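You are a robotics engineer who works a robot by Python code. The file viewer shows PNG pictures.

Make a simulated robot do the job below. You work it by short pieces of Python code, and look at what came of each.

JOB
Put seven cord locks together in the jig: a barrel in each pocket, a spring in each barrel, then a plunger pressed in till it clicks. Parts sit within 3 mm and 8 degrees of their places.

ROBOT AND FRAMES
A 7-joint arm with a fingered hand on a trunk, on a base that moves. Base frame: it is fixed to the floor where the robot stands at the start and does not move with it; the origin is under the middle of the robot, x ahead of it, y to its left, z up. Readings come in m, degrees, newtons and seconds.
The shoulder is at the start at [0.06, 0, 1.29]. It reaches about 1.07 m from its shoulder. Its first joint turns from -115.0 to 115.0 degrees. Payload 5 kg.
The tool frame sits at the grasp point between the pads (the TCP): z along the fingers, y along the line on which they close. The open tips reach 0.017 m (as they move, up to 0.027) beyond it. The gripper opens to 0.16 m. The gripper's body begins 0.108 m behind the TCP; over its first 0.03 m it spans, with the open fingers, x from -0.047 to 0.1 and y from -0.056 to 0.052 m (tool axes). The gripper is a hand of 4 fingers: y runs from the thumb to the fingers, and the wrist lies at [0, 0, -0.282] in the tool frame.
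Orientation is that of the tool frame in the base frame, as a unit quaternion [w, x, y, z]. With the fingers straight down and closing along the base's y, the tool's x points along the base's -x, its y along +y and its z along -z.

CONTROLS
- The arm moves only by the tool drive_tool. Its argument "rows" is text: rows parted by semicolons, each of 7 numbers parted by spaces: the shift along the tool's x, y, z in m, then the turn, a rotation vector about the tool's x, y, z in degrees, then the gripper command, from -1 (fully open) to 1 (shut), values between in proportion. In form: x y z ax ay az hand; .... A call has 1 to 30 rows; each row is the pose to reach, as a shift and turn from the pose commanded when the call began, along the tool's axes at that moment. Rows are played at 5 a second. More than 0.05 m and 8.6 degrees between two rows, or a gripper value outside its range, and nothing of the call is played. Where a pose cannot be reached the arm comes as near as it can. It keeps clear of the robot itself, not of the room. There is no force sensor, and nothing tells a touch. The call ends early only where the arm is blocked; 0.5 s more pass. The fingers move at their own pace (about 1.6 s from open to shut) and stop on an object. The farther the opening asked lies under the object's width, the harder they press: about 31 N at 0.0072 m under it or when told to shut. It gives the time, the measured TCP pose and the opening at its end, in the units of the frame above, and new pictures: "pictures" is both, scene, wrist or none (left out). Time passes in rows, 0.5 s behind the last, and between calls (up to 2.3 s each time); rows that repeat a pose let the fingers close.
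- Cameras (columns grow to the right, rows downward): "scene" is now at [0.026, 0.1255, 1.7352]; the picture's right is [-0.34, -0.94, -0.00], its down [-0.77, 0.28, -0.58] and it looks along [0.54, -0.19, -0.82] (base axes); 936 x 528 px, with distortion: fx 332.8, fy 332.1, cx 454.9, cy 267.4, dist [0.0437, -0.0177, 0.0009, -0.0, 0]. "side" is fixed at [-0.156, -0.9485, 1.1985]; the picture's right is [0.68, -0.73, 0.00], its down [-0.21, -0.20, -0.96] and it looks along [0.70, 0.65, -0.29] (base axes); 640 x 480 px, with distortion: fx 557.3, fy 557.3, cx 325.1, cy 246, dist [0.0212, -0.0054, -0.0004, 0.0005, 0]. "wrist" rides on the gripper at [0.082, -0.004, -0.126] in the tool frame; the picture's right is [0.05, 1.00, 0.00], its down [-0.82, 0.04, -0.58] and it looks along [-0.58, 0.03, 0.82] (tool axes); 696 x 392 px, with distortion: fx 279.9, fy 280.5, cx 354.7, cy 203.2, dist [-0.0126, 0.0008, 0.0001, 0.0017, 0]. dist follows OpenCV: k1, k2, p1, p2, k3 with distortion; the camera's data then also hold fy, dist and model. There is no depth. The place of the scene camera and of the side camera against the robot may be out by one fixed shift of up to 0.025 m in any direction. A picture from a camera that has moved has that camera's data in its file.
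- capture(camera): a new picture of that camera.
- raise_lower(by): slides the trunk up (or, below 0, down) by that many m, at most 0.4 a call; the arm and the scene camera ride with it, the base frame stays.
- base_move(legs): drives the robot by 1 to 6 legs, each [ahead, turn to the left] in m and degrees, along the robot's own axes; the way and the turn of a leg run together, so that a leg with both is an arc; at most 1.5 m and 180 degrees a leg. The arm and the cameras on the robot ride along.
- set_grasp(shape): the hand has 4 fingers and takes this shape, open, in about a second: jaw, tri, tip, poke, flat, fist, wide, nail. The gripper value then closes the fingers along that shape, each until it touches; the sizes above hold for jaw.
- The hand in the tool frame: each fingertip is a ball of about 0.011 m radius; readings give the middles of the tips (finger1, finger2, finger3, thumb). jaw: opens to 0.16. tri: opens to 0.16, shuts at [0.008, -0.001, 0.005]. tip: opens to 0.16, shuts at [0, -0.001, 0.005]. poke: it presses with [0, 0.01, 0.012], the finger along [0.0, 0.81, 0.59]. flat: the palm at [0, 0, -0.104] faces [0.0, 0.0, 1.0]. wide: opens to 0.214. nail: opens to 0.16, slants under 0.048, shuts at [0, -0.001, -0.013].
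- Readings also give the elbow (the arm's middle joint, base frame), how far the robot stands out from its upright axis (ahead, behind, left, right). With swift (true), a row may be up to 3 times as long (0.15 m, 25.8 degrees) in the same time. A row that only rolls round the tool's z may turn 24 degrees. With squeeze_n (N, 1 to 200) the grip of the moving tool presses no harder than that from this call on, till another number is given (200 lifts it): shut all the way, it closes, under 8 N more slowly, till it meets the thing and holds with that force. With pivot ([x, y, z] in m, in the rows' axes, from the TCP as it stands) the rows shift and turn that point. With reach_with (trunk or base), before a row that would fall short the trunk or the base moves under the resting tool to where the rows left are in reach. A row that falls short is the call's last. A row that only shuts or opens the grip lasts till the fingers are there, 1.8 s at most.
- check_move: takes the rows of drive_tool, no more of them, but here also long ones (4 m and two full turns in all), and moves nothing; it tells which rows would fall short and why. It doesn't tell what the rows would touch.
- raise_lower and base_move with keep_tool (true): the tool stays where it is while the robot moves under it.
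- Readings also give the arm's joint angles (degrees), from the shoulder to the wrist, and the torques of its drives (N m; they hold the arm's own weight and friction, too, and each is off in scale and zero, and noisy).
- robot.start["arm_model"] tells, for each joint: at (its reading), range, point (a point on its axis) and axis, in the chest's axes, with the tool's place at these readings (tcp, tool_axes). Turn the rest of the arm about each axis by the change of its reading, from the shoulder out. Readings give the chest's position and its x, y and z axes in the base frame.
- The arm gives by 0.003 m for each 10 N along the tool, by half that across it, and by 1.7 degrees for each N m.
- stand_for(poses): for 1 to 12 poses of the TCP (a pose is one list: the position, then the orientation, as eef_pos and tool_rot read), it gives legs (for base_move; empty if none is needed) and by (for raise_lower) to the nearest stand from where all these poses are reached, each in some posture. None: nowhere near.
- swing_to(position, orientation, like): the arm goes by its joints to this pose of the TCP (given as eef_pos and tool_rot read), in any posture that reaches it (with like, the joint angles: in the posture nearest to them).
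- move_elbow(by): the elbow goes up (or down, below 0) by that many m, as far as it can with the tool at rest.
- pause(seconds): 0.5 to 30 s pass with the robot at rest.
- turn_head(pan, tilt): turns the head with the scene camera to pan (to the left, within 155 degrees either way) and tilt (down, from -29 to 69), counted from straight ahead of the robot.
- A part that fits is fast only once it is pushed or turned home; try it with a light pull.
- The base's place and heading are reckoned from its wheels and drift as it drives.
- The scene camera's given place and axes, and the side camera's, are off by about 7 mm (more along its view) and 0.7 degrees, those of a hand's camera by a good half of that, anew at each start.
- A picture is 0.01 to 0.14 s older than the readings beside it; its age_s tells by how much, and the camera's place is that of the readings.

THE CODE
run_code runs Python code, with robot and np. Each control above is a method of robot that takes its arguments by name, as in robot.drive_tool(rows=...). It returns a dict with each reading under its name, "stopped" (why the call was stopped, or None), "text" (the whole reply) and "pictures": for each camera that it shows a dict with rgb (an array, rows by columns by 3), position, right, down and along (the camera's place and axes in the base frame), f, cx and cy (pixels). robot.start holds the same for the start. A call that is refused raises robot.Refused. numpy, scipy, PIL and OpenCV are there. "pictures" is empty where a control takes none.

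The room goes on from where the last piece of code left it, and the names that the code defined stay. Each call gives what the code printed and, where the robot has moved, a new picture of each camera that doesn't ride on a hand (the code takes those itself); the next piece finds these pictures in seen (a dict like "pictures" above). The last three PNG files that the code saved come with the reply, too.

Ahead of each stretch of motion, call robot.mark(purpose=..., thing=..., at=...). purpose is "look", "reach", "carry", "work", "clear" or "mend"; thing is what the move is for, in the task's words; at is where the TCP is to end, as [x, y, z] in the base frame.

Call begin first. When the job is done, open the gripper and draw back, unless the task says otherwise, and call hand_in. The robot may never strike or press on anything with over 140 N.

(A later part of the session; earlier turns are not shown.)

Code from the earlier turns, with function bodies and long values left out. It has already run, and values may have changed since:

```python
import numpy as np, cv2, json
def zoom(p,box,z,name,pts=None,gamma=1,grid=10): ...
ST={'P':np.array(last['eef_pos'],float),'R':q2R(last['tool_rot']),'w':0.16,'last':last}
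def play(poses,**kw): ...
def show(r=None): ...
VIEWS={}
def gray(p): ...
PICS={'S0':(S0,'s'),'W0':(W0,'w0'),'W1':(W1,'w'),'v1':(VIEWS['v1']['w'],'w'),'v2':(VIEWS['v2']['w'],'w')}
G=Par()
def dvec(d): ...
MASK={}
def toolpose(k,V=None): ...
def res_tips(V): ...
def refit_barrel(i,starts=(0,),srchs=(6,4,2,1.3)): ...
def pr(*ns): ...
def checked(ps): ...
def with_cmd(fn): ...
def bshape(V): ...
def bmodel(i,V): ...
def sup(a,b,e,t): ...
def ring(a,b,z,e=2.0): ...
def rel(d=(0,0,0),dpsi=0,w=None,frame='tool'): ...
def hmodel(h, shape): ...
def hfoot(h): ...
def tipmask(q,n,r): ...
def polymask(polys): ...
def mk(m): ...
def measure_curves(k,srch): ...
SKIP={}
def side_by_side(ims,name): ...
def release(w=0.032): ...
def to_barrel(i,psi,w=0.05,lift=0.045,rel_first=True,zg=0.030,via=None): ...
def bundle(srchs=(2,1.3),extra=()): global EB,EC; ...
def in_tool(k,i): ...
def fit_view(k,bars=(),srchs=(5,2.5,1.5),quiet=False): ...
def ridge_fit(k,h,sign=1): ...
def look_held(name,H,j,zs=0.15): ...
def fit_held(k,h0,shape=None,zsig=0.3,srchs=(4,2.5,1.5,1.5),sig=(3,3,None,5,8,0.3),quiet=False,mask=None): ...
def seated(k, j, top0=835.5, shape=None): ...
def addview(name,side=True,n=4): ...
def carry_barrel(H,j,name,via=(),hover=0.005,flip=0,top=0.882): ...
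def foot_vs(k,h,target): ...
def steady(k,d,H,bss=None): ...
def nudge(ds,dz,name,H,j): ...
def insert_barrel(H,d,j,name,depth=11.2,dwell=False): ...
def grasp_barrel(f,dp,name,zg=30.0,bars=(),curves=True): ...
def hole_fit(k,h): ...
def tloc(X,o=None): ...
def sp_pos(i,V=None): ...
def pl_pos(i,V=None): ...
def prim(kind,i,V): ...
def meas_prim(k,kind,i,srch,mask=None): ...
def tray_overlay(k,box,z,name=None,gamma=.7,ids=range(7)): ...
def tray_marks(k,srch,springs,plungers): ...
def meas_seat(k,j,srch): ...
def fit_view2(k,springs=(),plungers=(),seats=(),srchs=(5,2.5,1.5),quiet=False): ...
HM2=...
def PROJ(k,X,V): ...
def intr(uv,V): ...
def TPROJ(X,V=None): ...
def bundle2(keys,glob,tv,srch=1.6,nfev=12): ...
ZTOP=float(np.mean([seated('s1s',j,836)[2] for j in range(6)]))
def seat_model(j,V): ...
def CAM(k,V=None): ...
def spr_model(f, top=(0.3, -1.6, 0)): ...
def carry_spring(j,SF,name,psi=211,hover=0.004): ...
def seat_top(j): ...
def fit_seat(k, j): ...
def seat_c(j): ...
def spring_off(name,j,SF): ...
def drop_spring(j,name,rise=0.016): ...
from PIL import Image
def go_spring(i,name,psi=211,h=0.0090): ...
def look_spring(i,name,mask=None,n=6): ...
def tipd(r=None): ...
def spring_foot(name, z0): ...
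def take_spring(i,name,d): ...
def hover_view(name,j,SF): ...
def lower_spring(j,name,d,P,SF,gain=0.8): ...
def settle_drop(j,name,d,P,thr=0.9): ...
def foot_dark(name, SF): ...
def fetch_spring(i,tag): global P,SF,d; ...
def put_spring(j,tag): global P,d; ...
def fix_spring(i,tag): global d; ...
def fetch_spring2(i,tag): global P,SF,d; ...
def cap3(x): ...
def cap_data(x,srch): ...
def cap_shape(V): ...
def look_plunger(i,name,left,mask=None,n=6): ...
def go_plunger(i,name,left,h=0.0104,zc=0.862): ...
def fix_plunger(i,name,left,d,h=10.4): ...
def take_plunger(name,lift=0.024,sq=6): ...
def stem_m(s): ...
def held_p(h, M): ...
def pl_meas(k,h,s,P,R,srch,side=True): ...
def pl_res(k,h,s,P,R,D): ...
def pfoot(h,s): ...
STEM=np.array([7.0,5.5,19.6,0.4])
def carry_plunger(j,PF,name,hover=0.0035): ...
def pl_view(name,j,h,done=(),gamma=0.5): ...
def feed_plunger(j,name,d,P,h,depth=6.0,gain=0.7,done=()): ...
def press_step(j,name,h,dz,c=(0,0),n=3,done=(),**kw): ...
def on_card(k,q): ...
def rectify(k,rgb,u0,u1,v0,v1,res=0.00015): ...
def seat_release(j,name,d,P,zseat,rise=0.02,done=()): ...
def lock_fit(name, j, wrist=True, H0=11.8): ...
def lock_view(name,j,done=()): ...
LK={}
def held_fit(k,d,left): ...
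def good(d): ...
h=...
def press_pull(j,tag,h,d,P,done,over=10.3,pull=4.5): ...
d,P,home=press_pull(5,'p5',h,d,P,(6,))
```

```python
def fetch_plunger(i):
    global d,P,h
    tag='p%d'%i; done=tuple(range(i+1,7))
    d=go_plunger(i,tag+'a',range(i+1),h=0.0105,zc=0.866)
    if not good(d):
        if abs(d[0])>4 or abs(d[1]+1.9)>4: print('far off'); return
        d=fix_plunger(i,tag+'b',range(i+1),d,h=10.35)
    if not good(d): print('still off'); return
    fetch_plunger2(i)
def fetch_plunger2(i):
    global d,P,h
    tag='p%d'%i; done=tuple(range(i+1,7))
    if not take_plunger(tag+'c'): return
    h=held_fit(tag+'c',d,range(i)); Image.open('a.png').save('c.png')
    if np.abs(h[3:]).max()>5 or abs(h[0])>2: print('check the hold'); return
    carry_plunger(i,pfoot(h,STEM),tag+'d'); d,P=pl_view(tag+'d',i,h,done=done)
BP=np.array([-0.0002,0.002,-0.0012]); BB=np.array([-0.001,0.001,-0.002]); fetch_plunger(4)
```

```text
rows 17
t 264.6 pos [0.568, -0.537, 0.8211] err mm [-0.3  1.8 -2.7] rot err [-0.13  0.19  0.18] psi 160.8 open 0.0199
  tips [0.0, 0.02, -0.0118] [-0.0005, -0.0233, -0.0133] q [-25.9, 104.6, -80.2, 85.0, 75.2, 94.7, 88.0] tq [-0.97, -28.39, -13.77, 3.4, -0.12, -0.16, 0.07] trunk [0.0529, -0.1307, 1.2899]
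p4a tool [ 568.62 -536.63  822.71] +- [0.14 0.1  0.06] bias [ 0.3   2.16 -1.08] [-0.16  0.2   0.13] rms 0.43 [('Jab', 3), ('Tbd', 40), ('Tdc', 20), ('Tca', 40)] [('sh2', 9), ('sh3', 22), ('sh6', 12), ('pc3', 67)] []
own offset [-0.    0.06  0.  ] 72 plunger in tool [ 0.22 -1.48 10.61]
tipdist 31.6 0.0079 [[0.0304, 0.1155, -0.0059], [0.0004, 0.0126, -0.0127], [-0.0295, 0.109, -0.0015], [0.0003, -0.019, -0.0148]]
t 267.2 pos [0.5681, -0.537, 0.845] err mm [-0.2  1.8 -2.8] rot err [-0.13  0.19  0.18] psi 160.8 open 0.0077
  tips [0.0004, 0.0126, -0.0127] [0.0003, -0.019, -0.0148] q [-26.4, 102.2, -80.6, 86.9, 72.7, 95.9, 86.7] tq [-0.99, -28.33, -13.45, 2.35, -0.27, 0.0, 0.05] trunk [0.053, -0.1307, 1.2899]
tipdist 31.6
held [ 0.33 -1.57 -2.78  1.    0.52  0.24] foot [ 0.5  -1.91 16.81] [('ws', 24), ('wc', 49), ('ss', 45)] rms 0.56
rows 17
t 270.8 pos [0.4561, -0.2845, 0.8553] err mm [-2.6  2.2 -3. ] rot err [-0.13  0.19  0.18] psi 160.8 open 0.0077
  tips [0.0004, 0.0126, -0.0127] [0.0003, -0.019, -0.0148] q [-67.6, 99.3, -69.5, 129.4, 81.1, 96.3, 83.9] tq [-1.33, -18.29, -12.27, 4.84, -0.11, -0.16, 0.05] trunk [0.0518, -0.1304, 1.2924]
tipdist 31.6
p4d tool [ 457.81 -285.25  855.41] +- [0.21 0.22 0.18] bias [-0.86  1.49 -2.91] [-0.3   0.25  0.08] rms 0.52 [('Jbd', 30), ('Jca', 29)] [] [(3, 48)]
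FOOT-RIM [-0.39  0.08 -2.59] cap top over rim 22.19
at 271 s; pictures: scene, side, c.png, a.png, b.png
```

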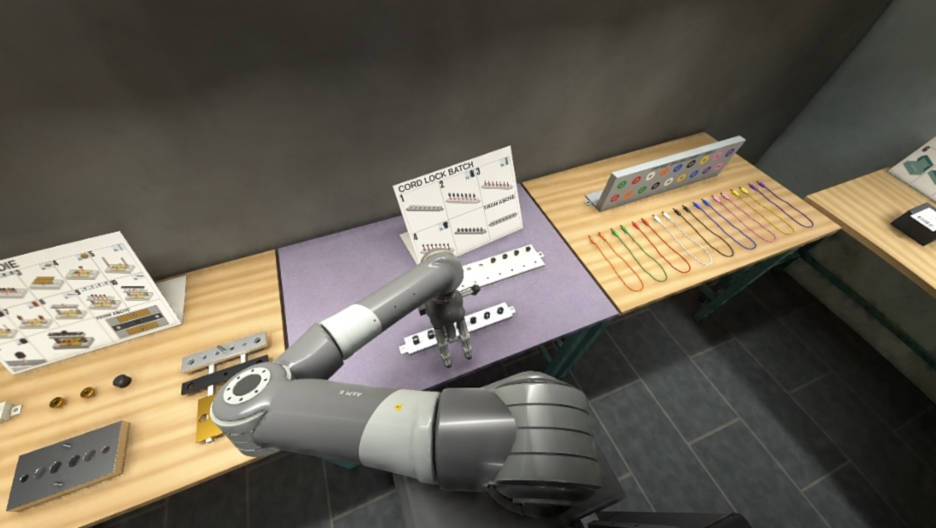

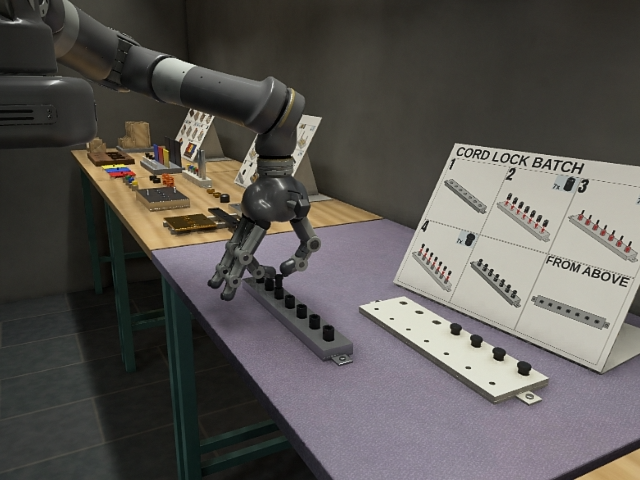

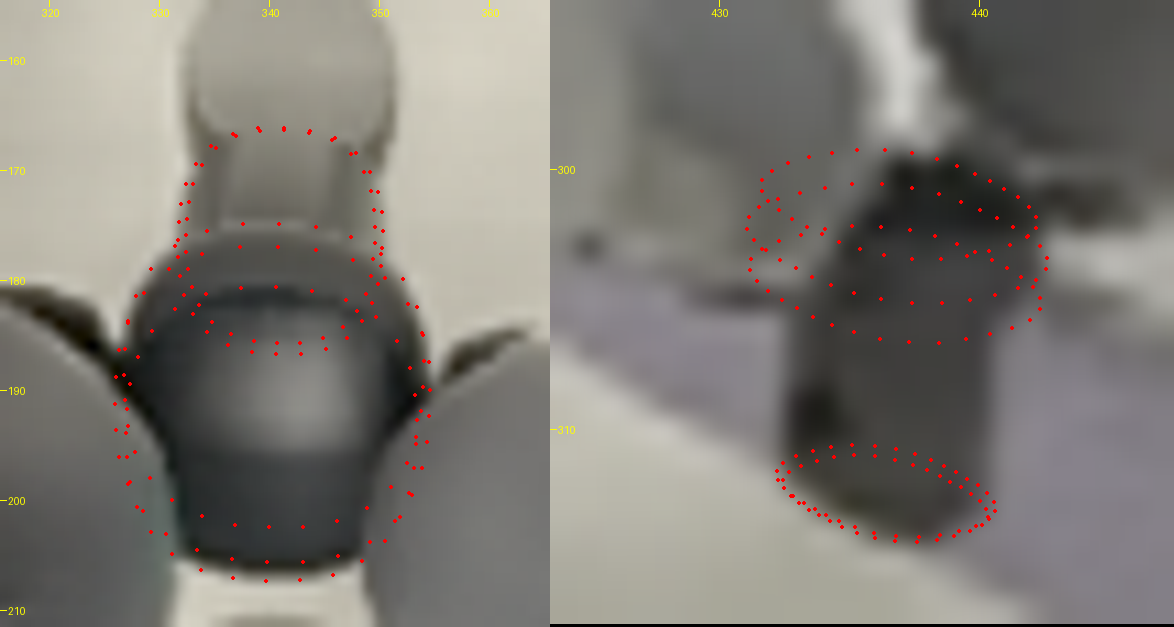

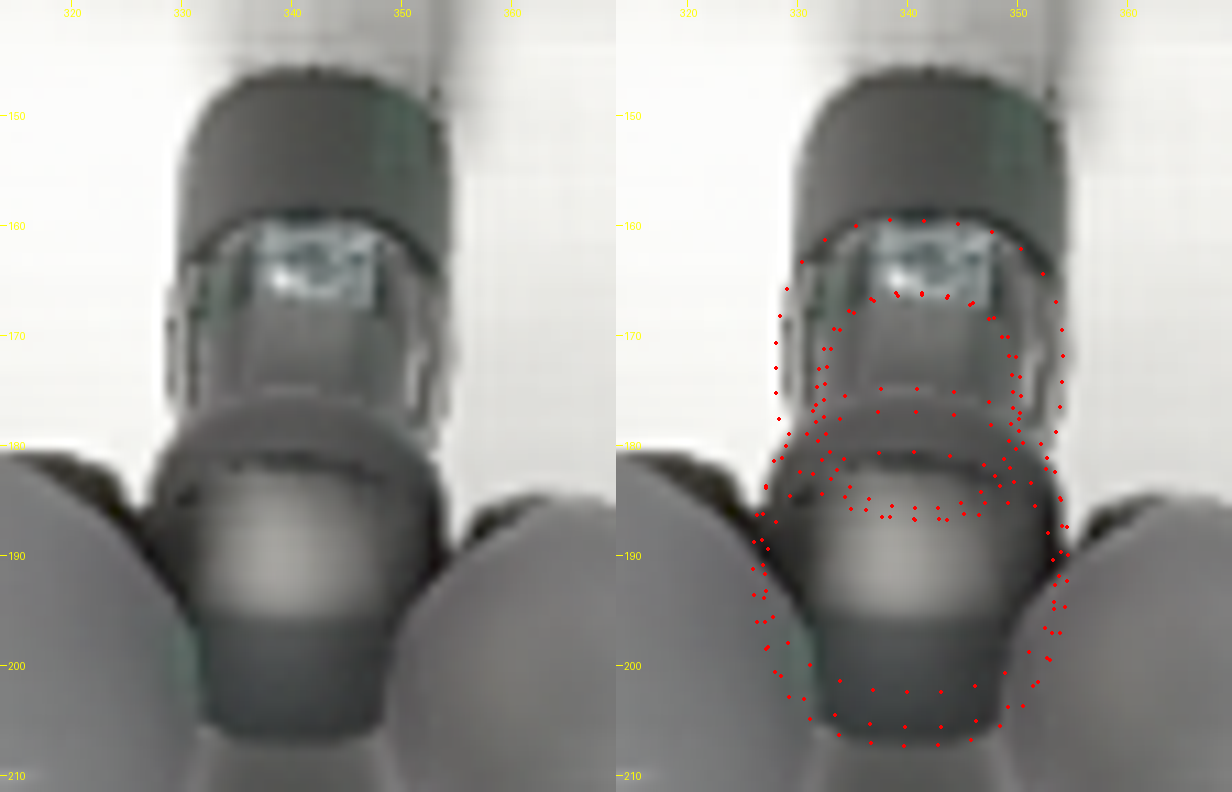

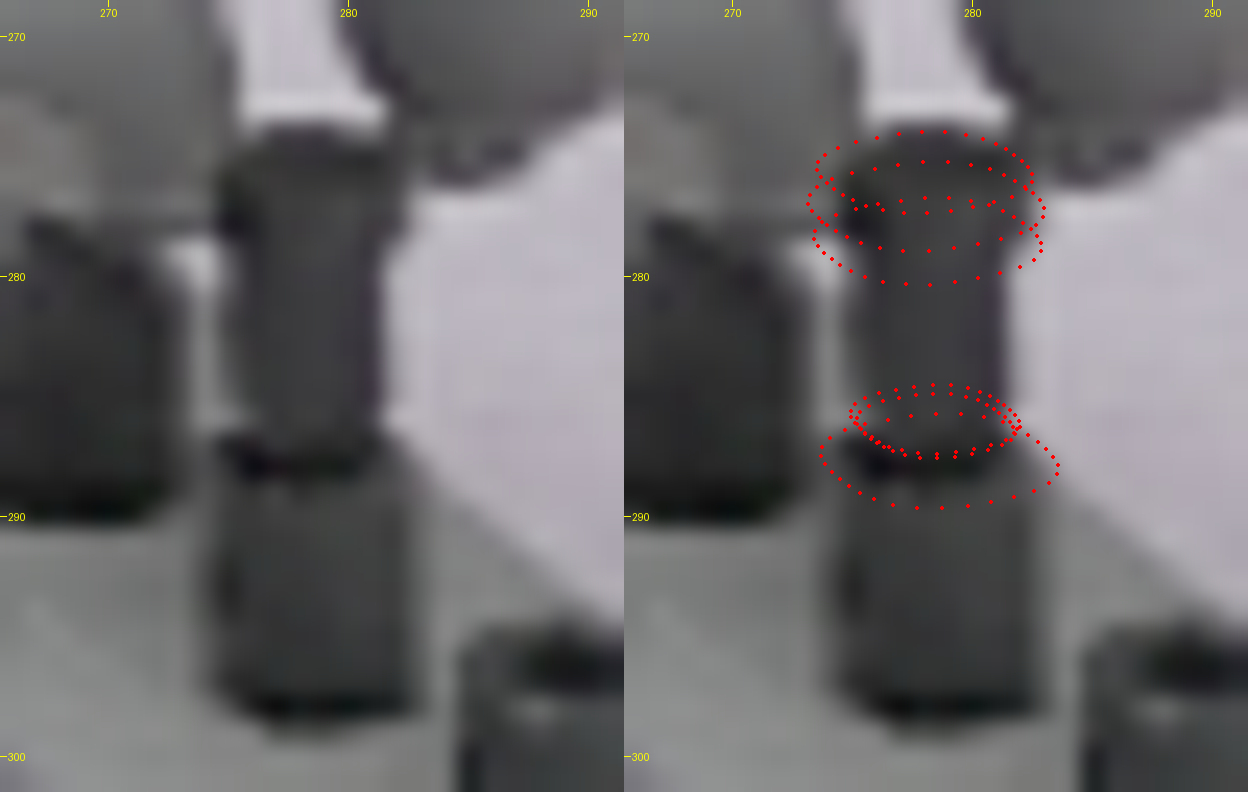

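```python
def cap_row(k):
    g=gray(PICS[k][0])[198:214,338:343].mean(1); dg=np.diff(g); i=int(np.argmax(dg)); w=np.clip(dg[max(i-1,0):i+2],0,None)
    return 198+0.5+(np.arange(max(i-1,0),max(i-1,0)+len(w))*w).sum()/w.sum()
def put_plunger(j,extra=(0,0)):
    global d,P,home
    tag='p%d'%j; done=tuple(range(j+1,7))
    d,P=feed_plunger(j,tag+'e',d+[*extra,0],P,h,depth=5.5,gain=0.75,done=done)
    bz=(P[2]-ST['P'][2])*1e3-(toolpose(tag+'d')[0][2]-VIEWS[tag+'d']['cmdP'][2])*1e3; r0,r1=cap_row(tag+'d'),cap_row(tag+'e')
    print('give %.2f'%bz,'cap row %.2f -> %.2f'%(r0,r1))
    if d[2]<3.3 or abs(r1-r0)>1.2: print('did not enter freely'); return
    d,P,home=press_pull(j,tag,h,d,P,done)
print([round(cap_row(k),2) for k in('p6d','p6e','p6g','p5d','p5e','p5f','p4d')])
put_plunger(4,extra=(-0.4,-0.1))
```

```text
[np.float64(212.29), np.float64(207.12), np.float64(209.65), np.float64(207.84), np.float64(207.86), np.float64(209.67), np.float64(207.13)]
t 272.1 pos [0.4572, -0.2857, 0.8474] err mm [-1.3  1.6 -2.8] rot err [-0.13  0.19  0.18] psi 160.8 open 0.0077
  tips [0.0004, 0.0126, -0.0127] [0.0003, -0.019, -0.0148] q [-67.4, 100.0, -68.7, 128.8, 82.2, 95.9, 84.1] tq [-1.54, -18.13, -11.88, 4.75, -0.1, -0.15, 0.04] trunk [0.0518, -0.1305, 1.2924]
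tipdist 31.6
p4e tool [ 457.89 -286.24  847.63] +- [0.21 0.2  0.17] bias [-0.56  1.05 -2.6 ] [-0.14  0.28  0.07] rms 0.43 [('Jbd', 28), ('Jca', 29)] [] [(3, 55)]
FOOT-RIM [ 0.44 -0.33  5.2 ] cap top over rim 14.41
give 0.31 cap row 207.13 -> 207.08
t 273.4 pos [0.4576, -0.2863, 0.8424] err mm [-0.8  0.8  3.9] rot err [-0.41 -0.01  0.18] psi 160.8 open 0.0081
  tips [0.0004, 0.0126, -0.0127] [0.0003, -0.019, -0.0148] q [-67.7, 100.9, -68.7, 128.7, 82.7, 96.4, 84.2] tq [-0.41, -15.86, -7.67, 2.37, -0.15, -0.2, 0.1] trunk [0.0521, -0.1316, 1.2886]
tipdist 31.6
pressed: TCP 842.94 (home 846.23), arm gave 5.8 mm
t 274.9 pos [0.4578, -0.2843, 0.8521] err mm [-0.6  2.8 -1.2] rot err [-0.13  0.19  0.12] psi 160.7 open 0.0062
  tips [0.0004, 0.0131, -0.0106] [0.0003, -0.019, -0.0148] q [-67.6, 99.6, -69.4, 129.2, 81.3, 96.5, 83.8] tq [-0.76, -18.98, -12.1, 4.39, -0.13, -0.11, 0.11] trunk [0.0508, -0.1313, 1.2889]
tipdist 32.1
pulled: TCP 851.19, 4.96 over home offset [ 0.15 -0.17]
at 275 s; pictures: scene, side, a.png, b.png
```

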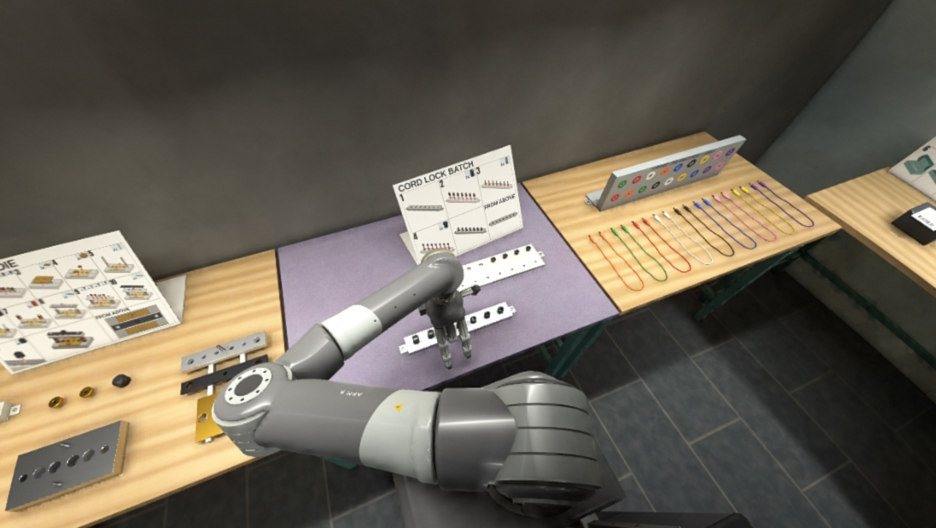

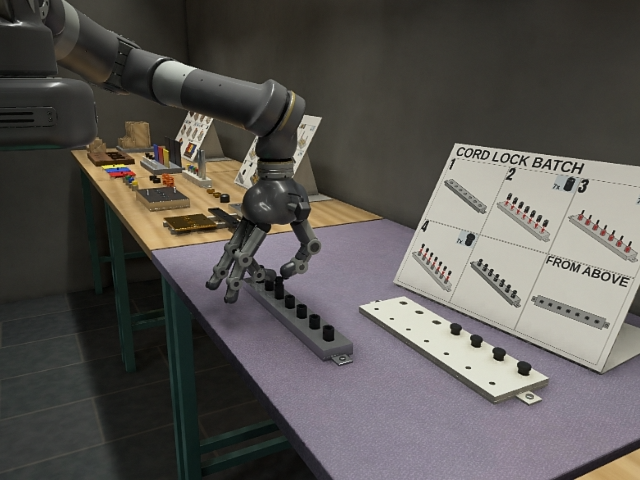

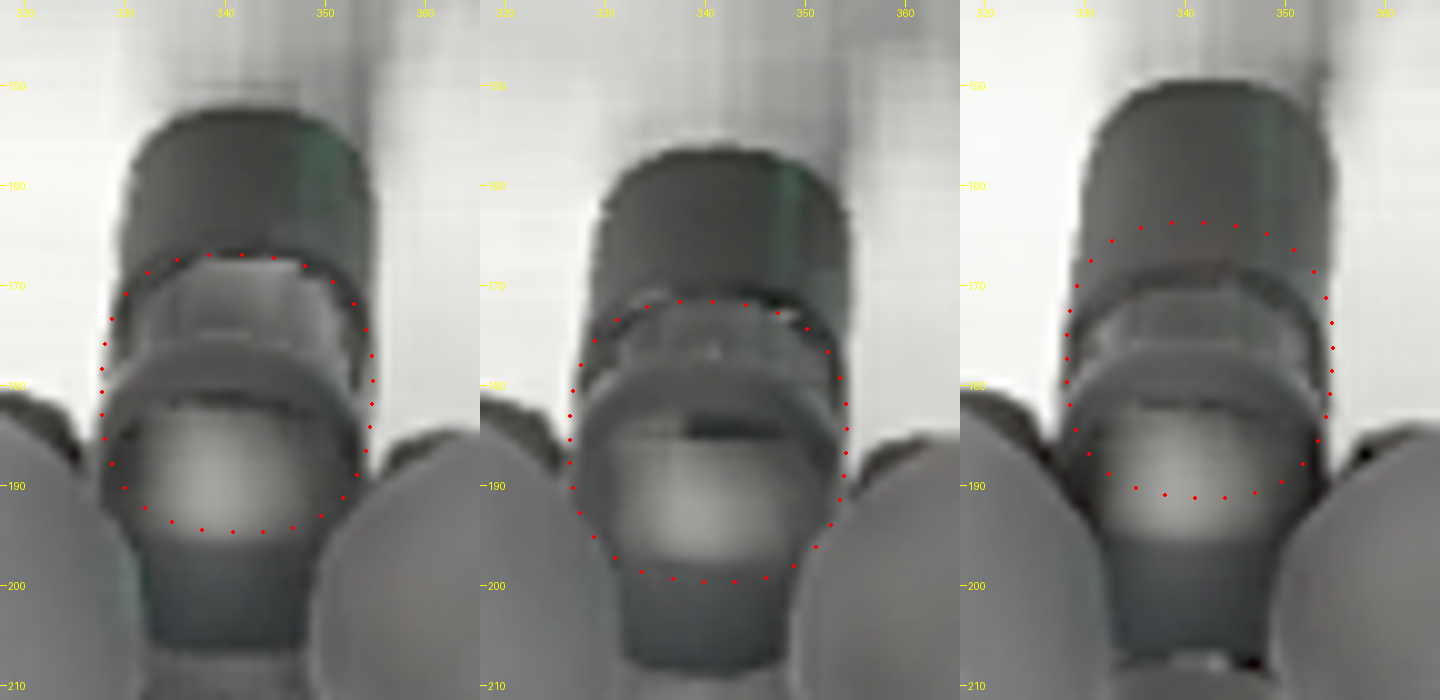

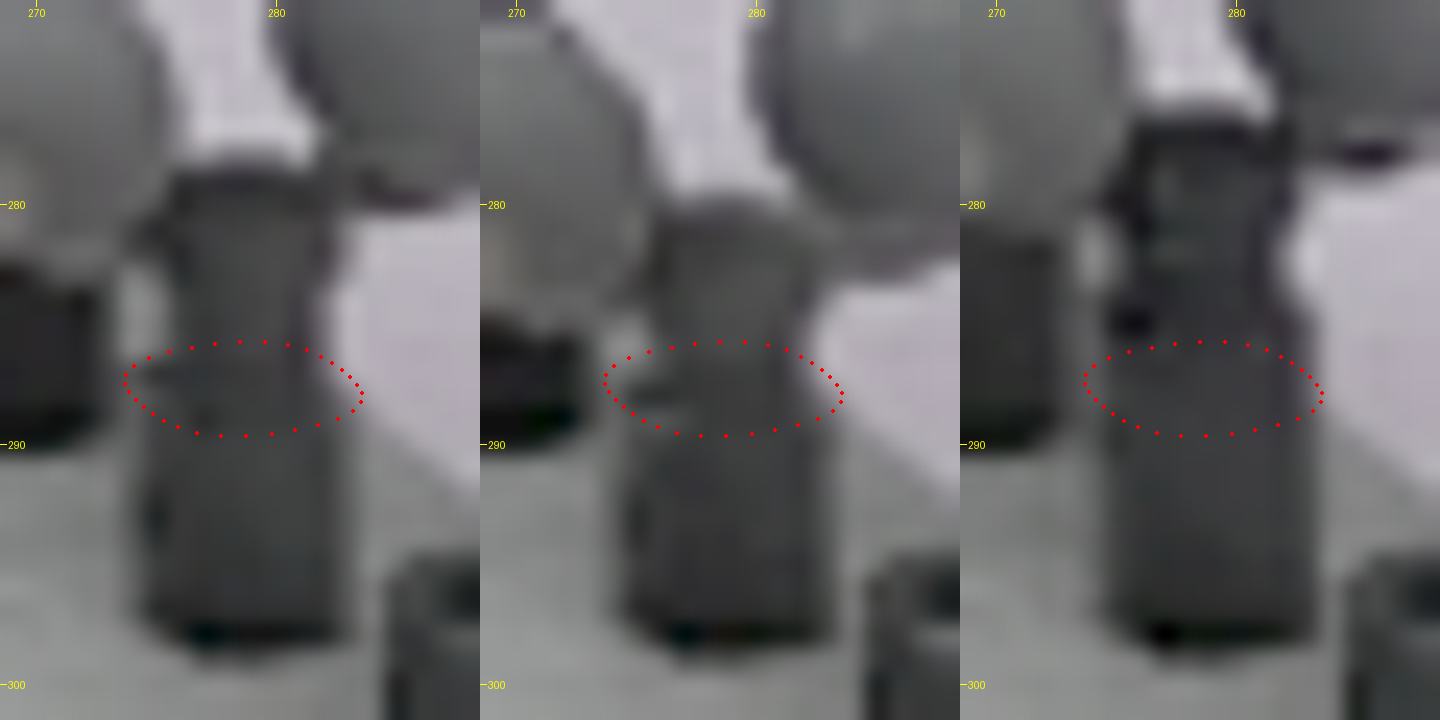

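```python
def finish(j):
    LK[j]=seat_release(j,'p%di'%j,d,P,home-0.8,done=tuple(range(j+1,7))); Image.open('a.png').save('lock.png')
    return abs(LK[j][2]-13.1)<0.7 and np.abs(LK[j][:2]).max()<1.8
if finish(4): BP=np.array([0.0003,0.0021,-0.001]); BB=np.array([-0.0009,0.001,-0.0022]); fetch_plunger(3)
Image.open('lock.png').save('d.png')
```

```text
t 275.8 pos [0.4567, -0.2854, 0.8455] err mm [-1.7  1.5 -1.1] rot err [-0.13  0.19  0.12] psi 160.7 open 0.0065
  tips [0.0004, 0.0131, -0.0106] [0.0003, -0.019, -0.0148] q [-67.6, 100.2, -68.7, 128.9, 82.3, 96.2, 84.0] tq [-0.66, -19.07, -11.32, 4.35, -0.33, -0.12, -0.01] trunk [0.0506, -0.1311, 1.289]
t 277.8 pos [0.4575, -0.2865, 0.8645] err mm [-0.9  0.4 -2.1] rot err [-0.13  0.19  0.12] psi 160.7 open 0.02
  tips [0.0001, 0.0207, -0.0113] [0.0005, -0.0229, -0.0144] q [-67.4, 97.9, -70.6, 130.2, 79.3, 96.5, 83.2] tq [-0.81, -18.33, -11.62, 3.86, -0.15, -0.06, 0.17] trunk [0.0508, -0.1312, 1.2889]
lock 4 cap offset [0.96 0.28] cap top over rim 12.98 [37, 51]
rows 17
t 281.3 pos [0.5537, -0.5796, 0.8218] err mm [ 0.8  1.6 -1.8] rot err [-0.13  0.19  0.12] psi 160.7 open 0.02
  tips [0.0001, 0.0207, -0.0113] [0.0005, -0.0229, -0.0144] q [-19.7, 104.8, -81.4, 80.9, 74.7, 95.0, 86.1] tq [-1.24, -29.71, -13.88, 3.52, -0.13, -0.14, 0.11] trunk [0.0525, -0.1317, 1.2893]
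p3a tool [ 554.03 -579.34  822.14] +- [0.15 0.09 0.06] bias [ 1.13  1.89 -1.46] [-0.12  0.24  0.09] rms 0.42 [('Tbd', 44), ('Tdc', 17), ('Tca', 45)] [('sh1', 9), ('sh2', 21), ('sh5', 12), ('sh6', 10), ('pc2', 68)] []
own offset [ 0.02 -0.1  -0.31] 74 plunger in tool [ 0.13 -1.14 10.04]
tipdist 31.1 0.0074 [[0.0304, 0.1155, -0.0079], [-0.0001, 0.0135, -0.0114], [-0.03, 0.1171, -0.0082], [0.0008, -0.0176, -0.0142]]
t 284.1 pos [0.5528, -0.5815, 0.846] err mm [-0.1 -0.3 -1.6] rot err [-0.13  0.19  0.12] psi 160.7 open 0.0062
  tips [0.0, 0.013, -0.011] [0.0004, -0.0173, -0.0125] q [-20.1, 102.4, -81.8, 82.6, 72.1, 96.2, 84.7] tq [-1.11, -30.0, -13.79, 2.28, -0.2, -0.04, 0.08] trunk [0.0525, -0.1317, 1.2893]
tipdist 30.3
held [-0.1  -1.3  -2.48  1.32  0.32 -0.6 ] foot [ 0.01 -1.75 17.11] [('ws', 22), ('wc', 48), ('ss', 48)] rms 0.74
rows 17
t 287.6 pos [0.4435, -0.331, 0.8574] err mm [-0.1 -1.4 -1.4] rot err [-0.13  0.19  0.12] psi 160.7 open 0.0062
  tips [0.0, 0.013, -0.011] [0.0004, -0.0173, -0.0125] q [-60.1, 99.2, -70.2, 128.8, 80.2, 96.7, 76.9] tq [-0.96, -19.23, -12.64, 4.79, -0.24, -0.12, 0.09] trunk [0.0521, -0.1306, 1.2895]
tipdist 30.3
p3d tool [ 442.84 -329.81  857.5 ] +- [0.21 0.21 0.18] bias [-0.79 -0.2  -1.32] [-0.19  0.29  0.17] rms 0.55 [('Jbd', 28), ('Jca', 28), ('Tdc', 28)] [] [(2, 52)]
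FOOT-RIM [ 1.19 -0.42 -4.37] cap top over rim 23.97
at 288 s; pictures: scene, side, a.png, b.png, d.png
```

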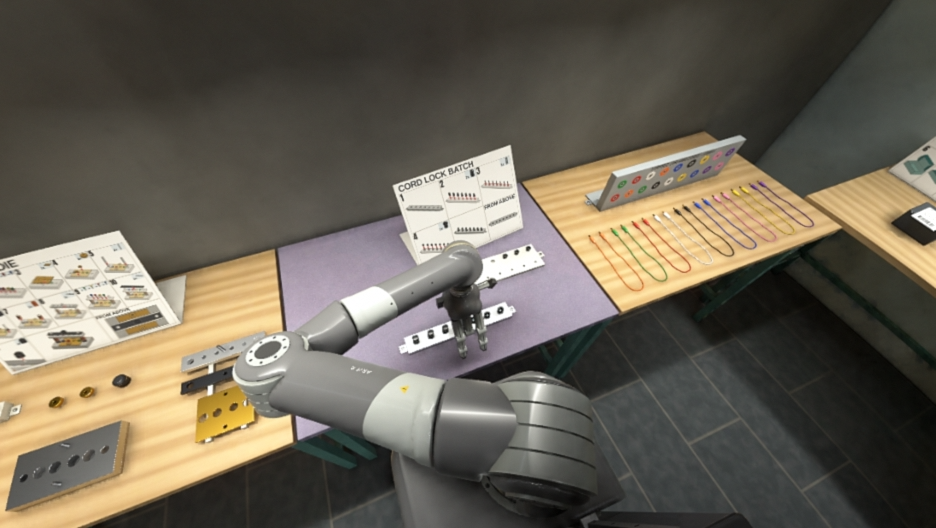

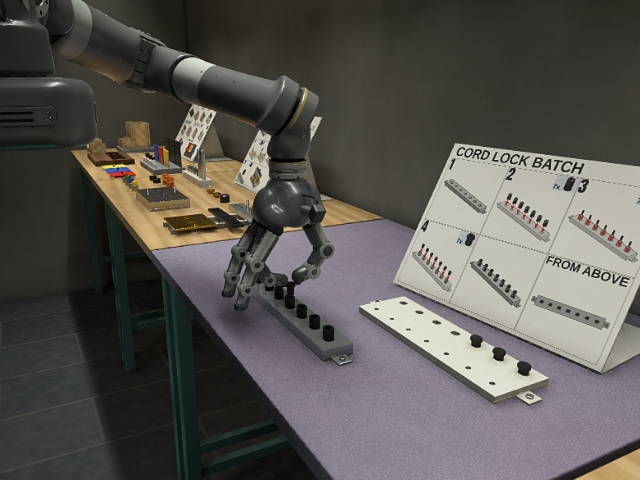

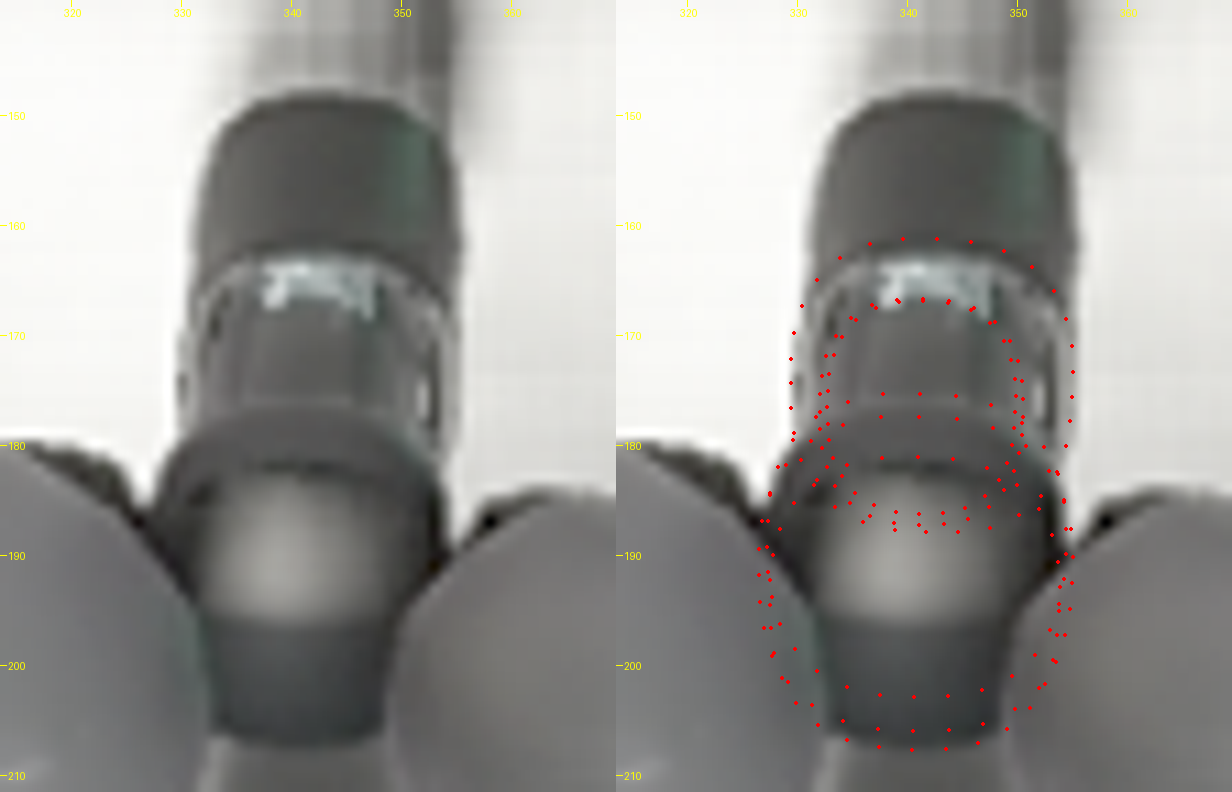

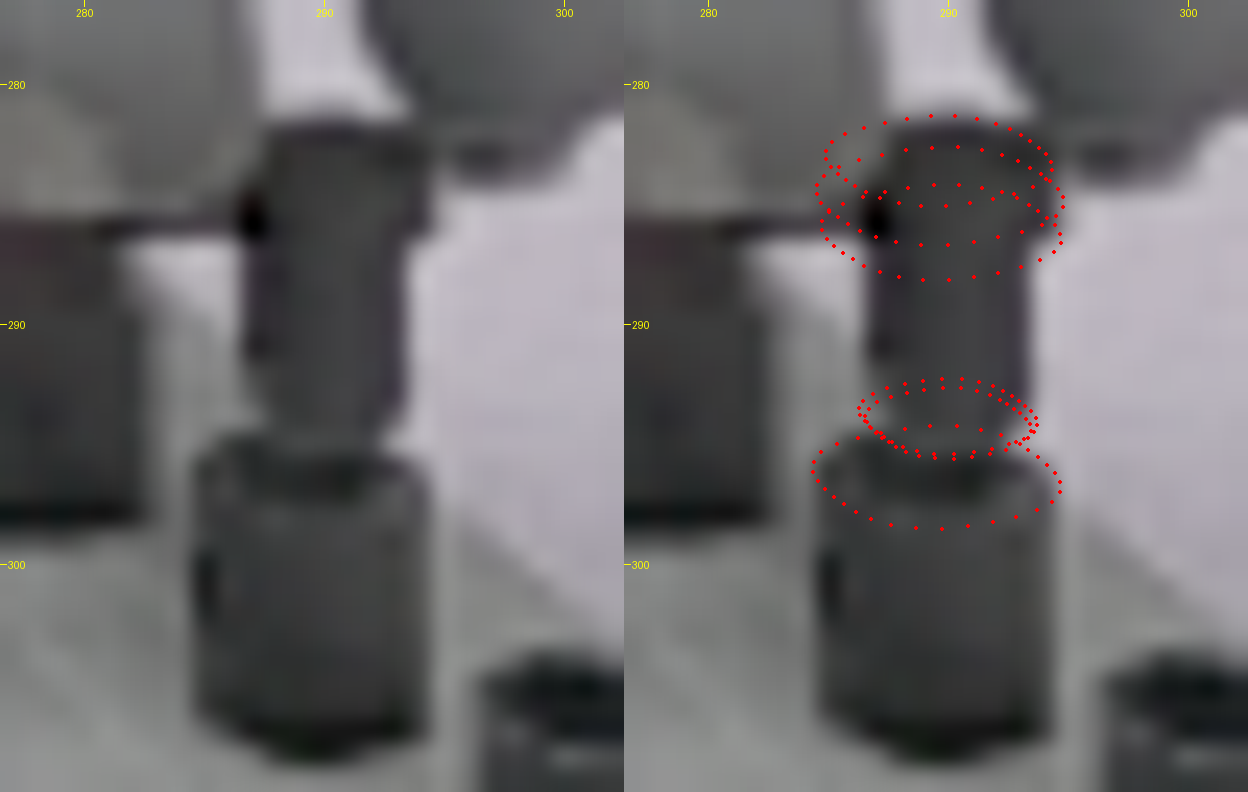

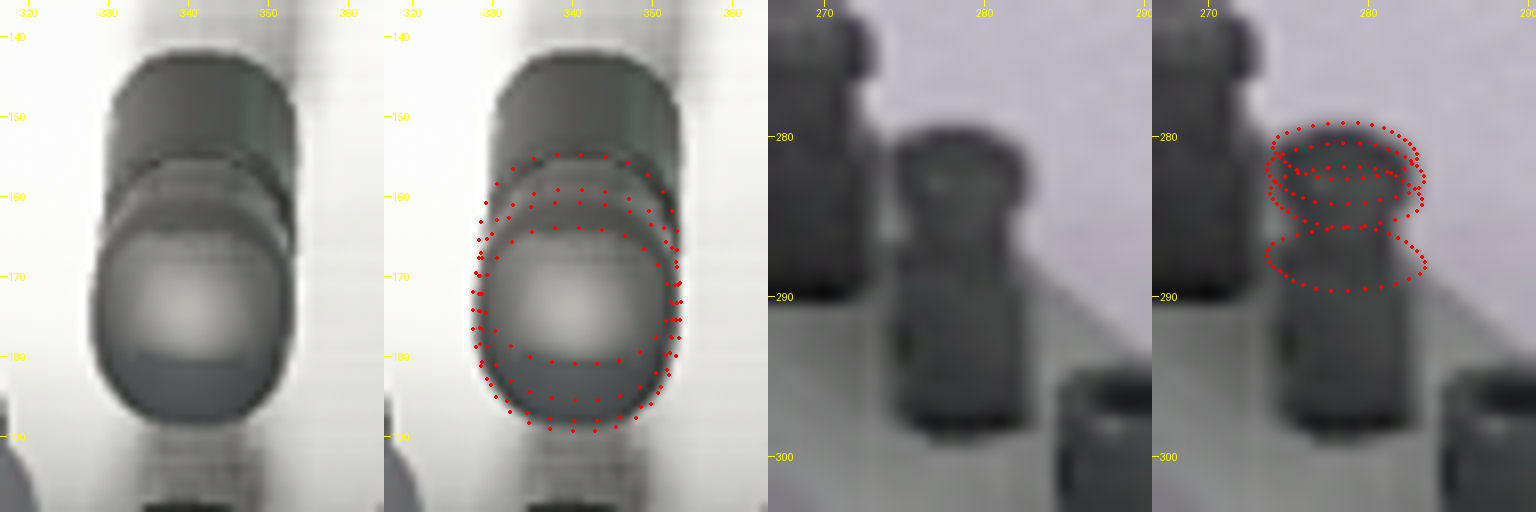

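```python
put_plunger(3,extra=(-0.1,0))
```

```text
t 288.9 pos [0.4426, -0.3277, 0.8471] err mm [-1.   1.  -1.9] rot err [-0.13  0.19  0.12] psi 160.7 open 0.0062
  tips [0.0, 0.013, -0.011] [0.0004, -0.0173, -0.0125] q [-60.7, 100.7, -69.4, 128.4, 81.7, 97.0, 77.5] tq [-1.55, -17.97, -11.85, 4.65, -0.08, -0.11, 0.13] trunk [0.0521, -0.1307, 1.2895]
tipdist 30.3
p3e tool [ 443.02 -327.52  846.98] +- [0.2  0.2  0.17] bias [-0.59  1.22 -1.97] [-0.17  0.2   0.15] rms 0.52 [('Jbd', 27), ('Jca', 28), ('Tdc', 23)] [] [(2, 53)]
FOOT-RIM [-1.09  0.11  6.14] cap top over rim 13.45
give -0.65 cap row 207.65 -> 207.61
t 290.3 pos [0.4422, -0.3302, 0.8425] err mm [-1.4 -0.7  4.3] rot err [-0.35 -0.11  0.28] psi 160.9 open 0.0091
  tips [0.0002, 0.0141, -0.0133] [-0.0002, -0.0181, -0.014] q [-60.6, 101.1, -69.0, 128.0, 82.7, 96.6, 77.6] tq [-0.67, -14.44, -6.46, 2.06, -0.26, -0.22, 0.06] trunk [0.0508, -0.1297, 1.2892]
tipdist 32.2
pressed: TCP 842.92 (home 846.53), arm gave 6.1 mm
t 291.7 pos [0.4434, -0.3289, 0.8499] err mm [-0.2  0.6 -3.1] rot err [-0.23  0.12  0.18] psi 160.8 open 0.0057
  tips [-0.0008, 0.0132, -0.0115] [0.0004, -0.0182, -0.0137] q [-60.3, 100.1, -69.6, 128.4, 81.3, 96.7, 77.2] tq [-0.75, -19.22, -11.69, 5.3, -0.12, -0.05, 0.07] trunk [0.0521, -0.1301, 1.2901]
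tipdist 31.4
pulled: TCP 849.70, 3.17 over home offset [ 0.37 -0.34]
at 292 s; pictures: scene, side, a.png, b.png
```

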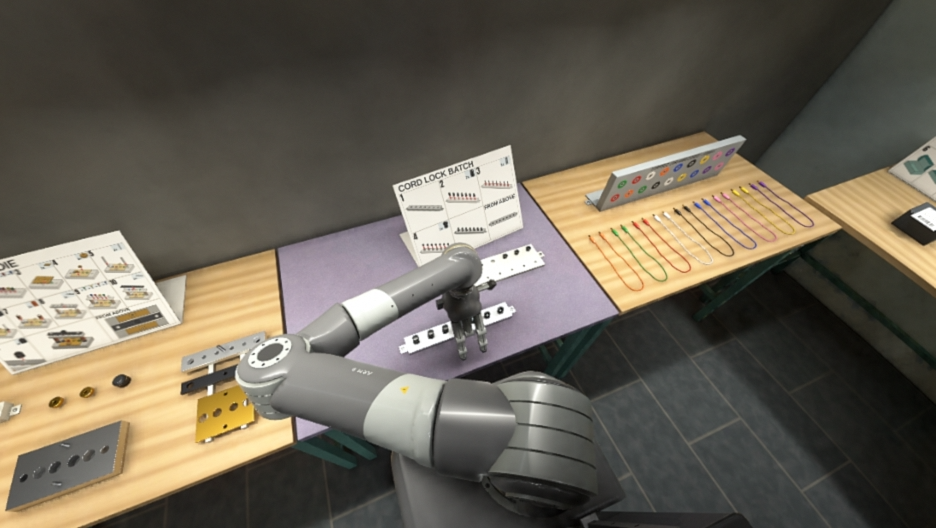

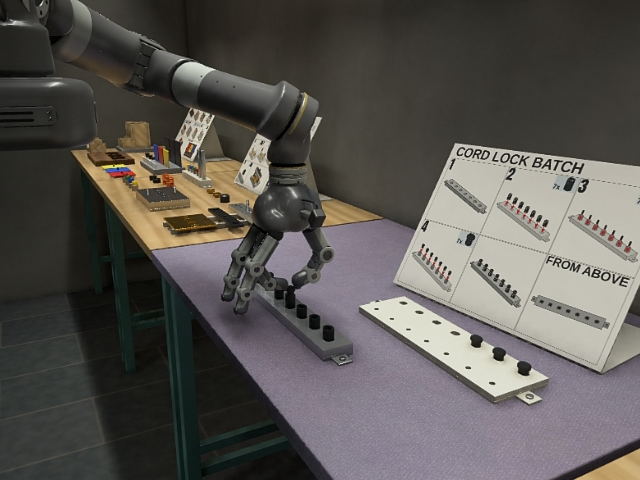

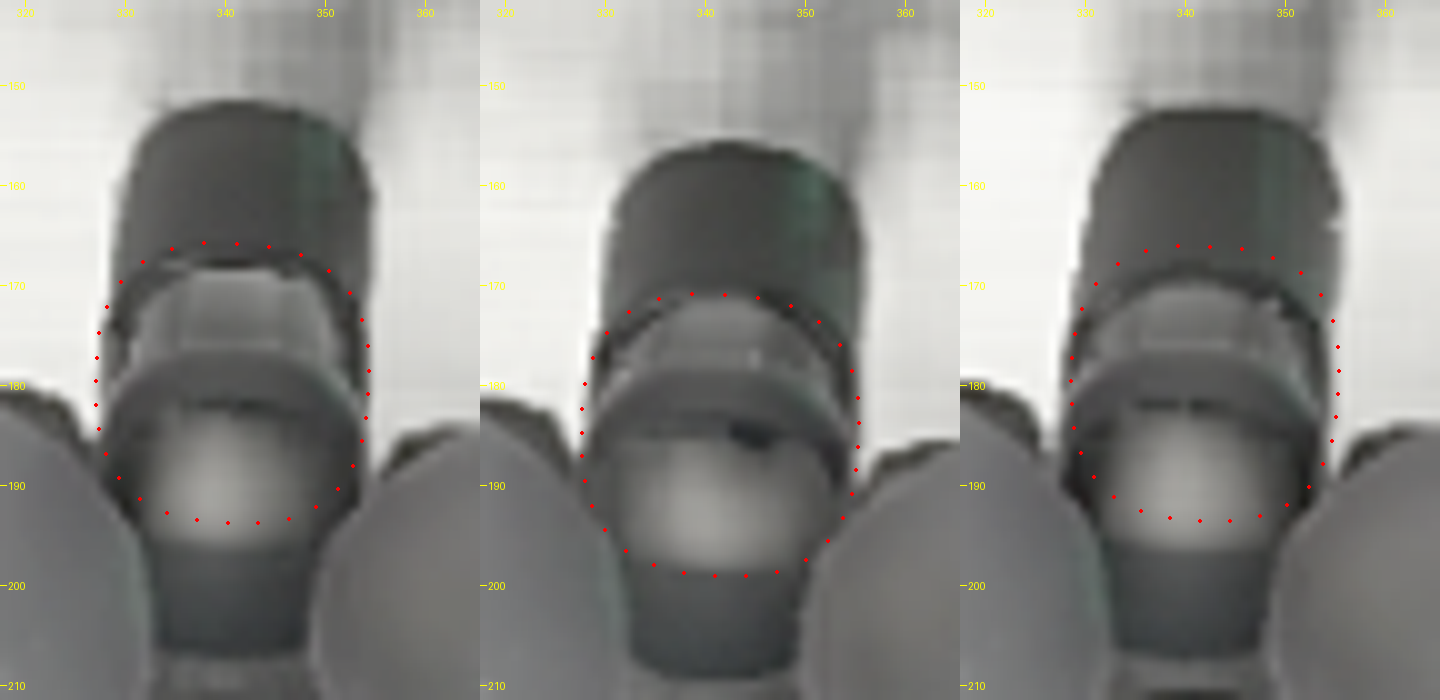

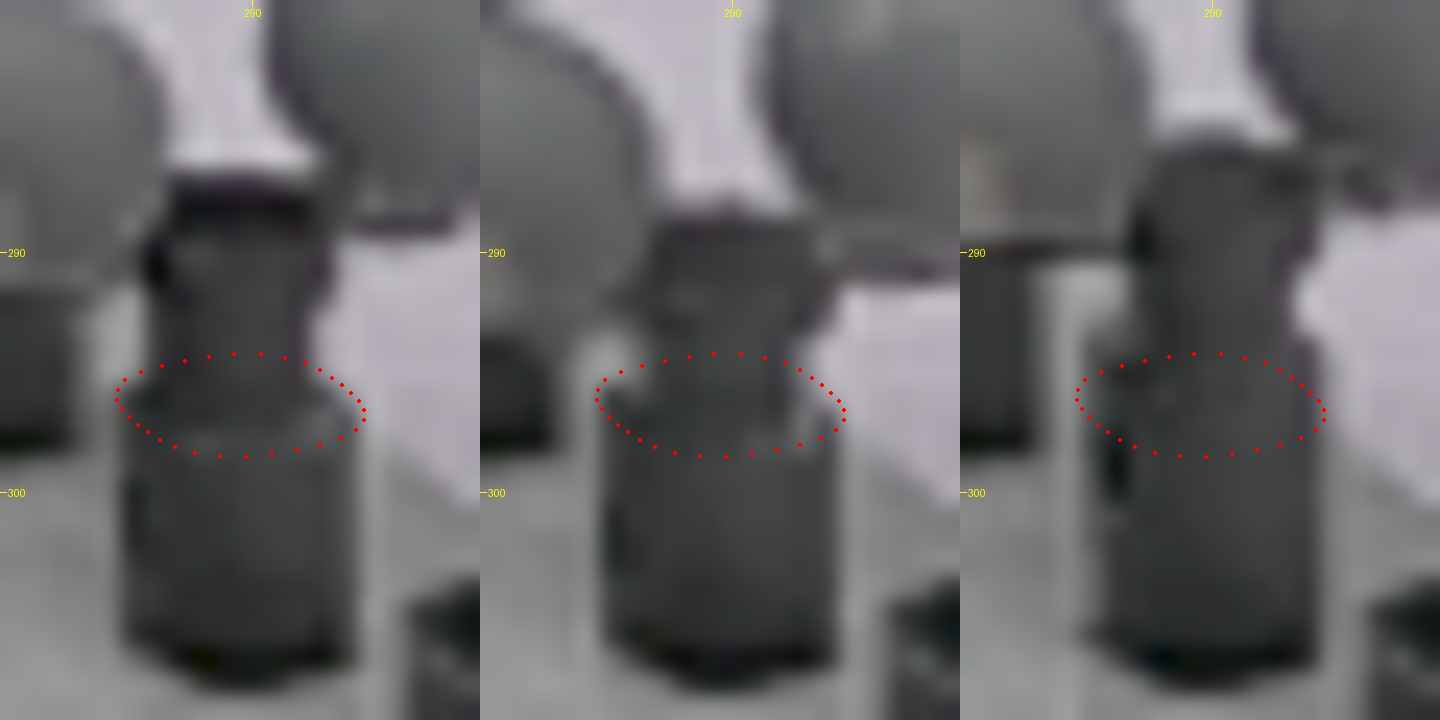

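```python
if finish(3): BP=np.array([0.0009,0.002,-0.0012]); BB=np.array([-0.0007,0.0004,-0.0018]); fetch_plunger(2)
Image.open('lock.png').save('d.png')
```

```text
t 292.5 pos [0.442, -0.3285, 0.8455] err mm [-1.4  0.6 -2.5] rot err [-0.23  0.12  0.18] psi 160.8 open 0.0057
  tips [-0.0008, 0.0132, -0.0115] [0.0004, -0.0182, -0.0137] q [-60.4, 100.5, -69.1, 128.3, 82.0, 96.4, 77.4] tq [-1.08, -18.76, -11.59, 5.0, -0.11, -0.17, 0.08] trunk [0.052, -0.13, 1.2902]
t 294.5 pos [0.4424, -0.3292, 0.8665] err mm [-1.  -0.1 -1.5] rot err [-0.23  0.12  0.18] psi 160.8 open 0.0201
  tips [0.0006, 0.0215, -0.0112] [-0.0005, -0.0238, -0.0141] q [-60.4, 98.5, -71.4, 129.6, 78.8, 97.5, 76.5] tq [-0.71, -18.37, -11.93, 4.54, -0.13, -0.14, 0.09] trunk [0.0523, -0.1313, 1.2885]
lock 3 cap offset [0.63 0.32] cap top over rim 13.09 [39, 66]
rows 17
t 298.0 pos [0.5377, -0.6236, 0.8229] err mm [ 0.3 -0.1 -0.9] rot err [-0.23  0.12  0.18] psi 160.8 open 0.0201
  tips [0.0006, 0.0215, -0.0112] [-0.0005, -0.0238, -0.0141] q [-13.4, 105.3, -83.0, 76.0, 74.4, 95.4, 84.7] tq [-1.38, -30.6, -13.25, 3.21, -0.09, -0.1, 0.02] trunk [0.0523, -0.1315, 1.2887]
p2a tool [ 537.79 -622.09  822.87] +- [0.15 0.08 0.05] bias [ 0.4   1.38 -0.92] [-0.14  0.18  0.1 ] rms 0.41 [('Tbd', 61), ('Tdc', 18), ('Tca', 58)] [('sh0', 12), ('sh1', 22), ('sh4', 12), ('sh5', 11), ('sh6', 9), ('pc0', 7), ('pc1', 67)] []
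own offset [-0.04 -0.07 -0.36] 72 plunger in tool [-0.7  -2.18 10.77]
tipdist 30.8 0.0079 [[0.0299, 0.1096, -0.002], [-0.0003, 0.0129, -0.0126], [-0.0295, 0.1134, -0.0035], [0.0006, -0.0179, -0.0138]]
t 300.9 pos [0.537, -0.6236, 0.8472] err mm [-0.4 -0.1 -0.6] rot err [-0.29  0.21  0.18] psi 160.8 open 0.0075
  tips [-0.0003, 0.0129, -0.0126] [0.0006, -0.0179, -0.0138] q [-14.1, 102.8, -83.2, 78.1, 71.7, 96.7, 83.2] tq [-0.68, -31.29, -13.76, 2.59, -0.25, 0.01, 0.07] trunk [0.0523, -0.1315, 1.2887]
tipdist 30.8
held [-1.19 -2.02 -2.55  0.1   1.33  3.45] foot [-0.73 -2.04 17.04] [('ws', 21), ('wc', 42), ('ss', 47)] rms 0.61
rows 17
t 304.3 pos [0.4272, -0.3716, 0.8547] err mm [-0.8  0.4 -3.7] rot err [-0.23  0.12  0.18] psi 160.8 open 0.0075
  tips [-0.0003, 0.0129, -0.0126] [0.0006, -0.0179, -0.0138] q [-53.3, 100.1, -70.8, 127.5, 80.1, 97.5, 71.2] tq [-0.53, -19.28, -12.05, 5.31, -0.09, -0.18, 0.02] trunk [0.0524, -0.1312, 1.289]
tipdist 30.8
p2d tool [ 428.24 -370.23  855.27] +- [0.1  0.21 0.15] bias [ 0.25  1.74 -3.08] [-0.09  0.09  0.07] rms 0.47 [('Jbd', 36), ('Jca', 42), ('Tbd', 12), ('Tdc', 23)] [] [(1, 48)]
FOOT-RIM [-1.54 -0.44 -2.22] cap top over rim 21.81
at 304 s; pictures: scene, side, a.png, b.png, d.png
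```

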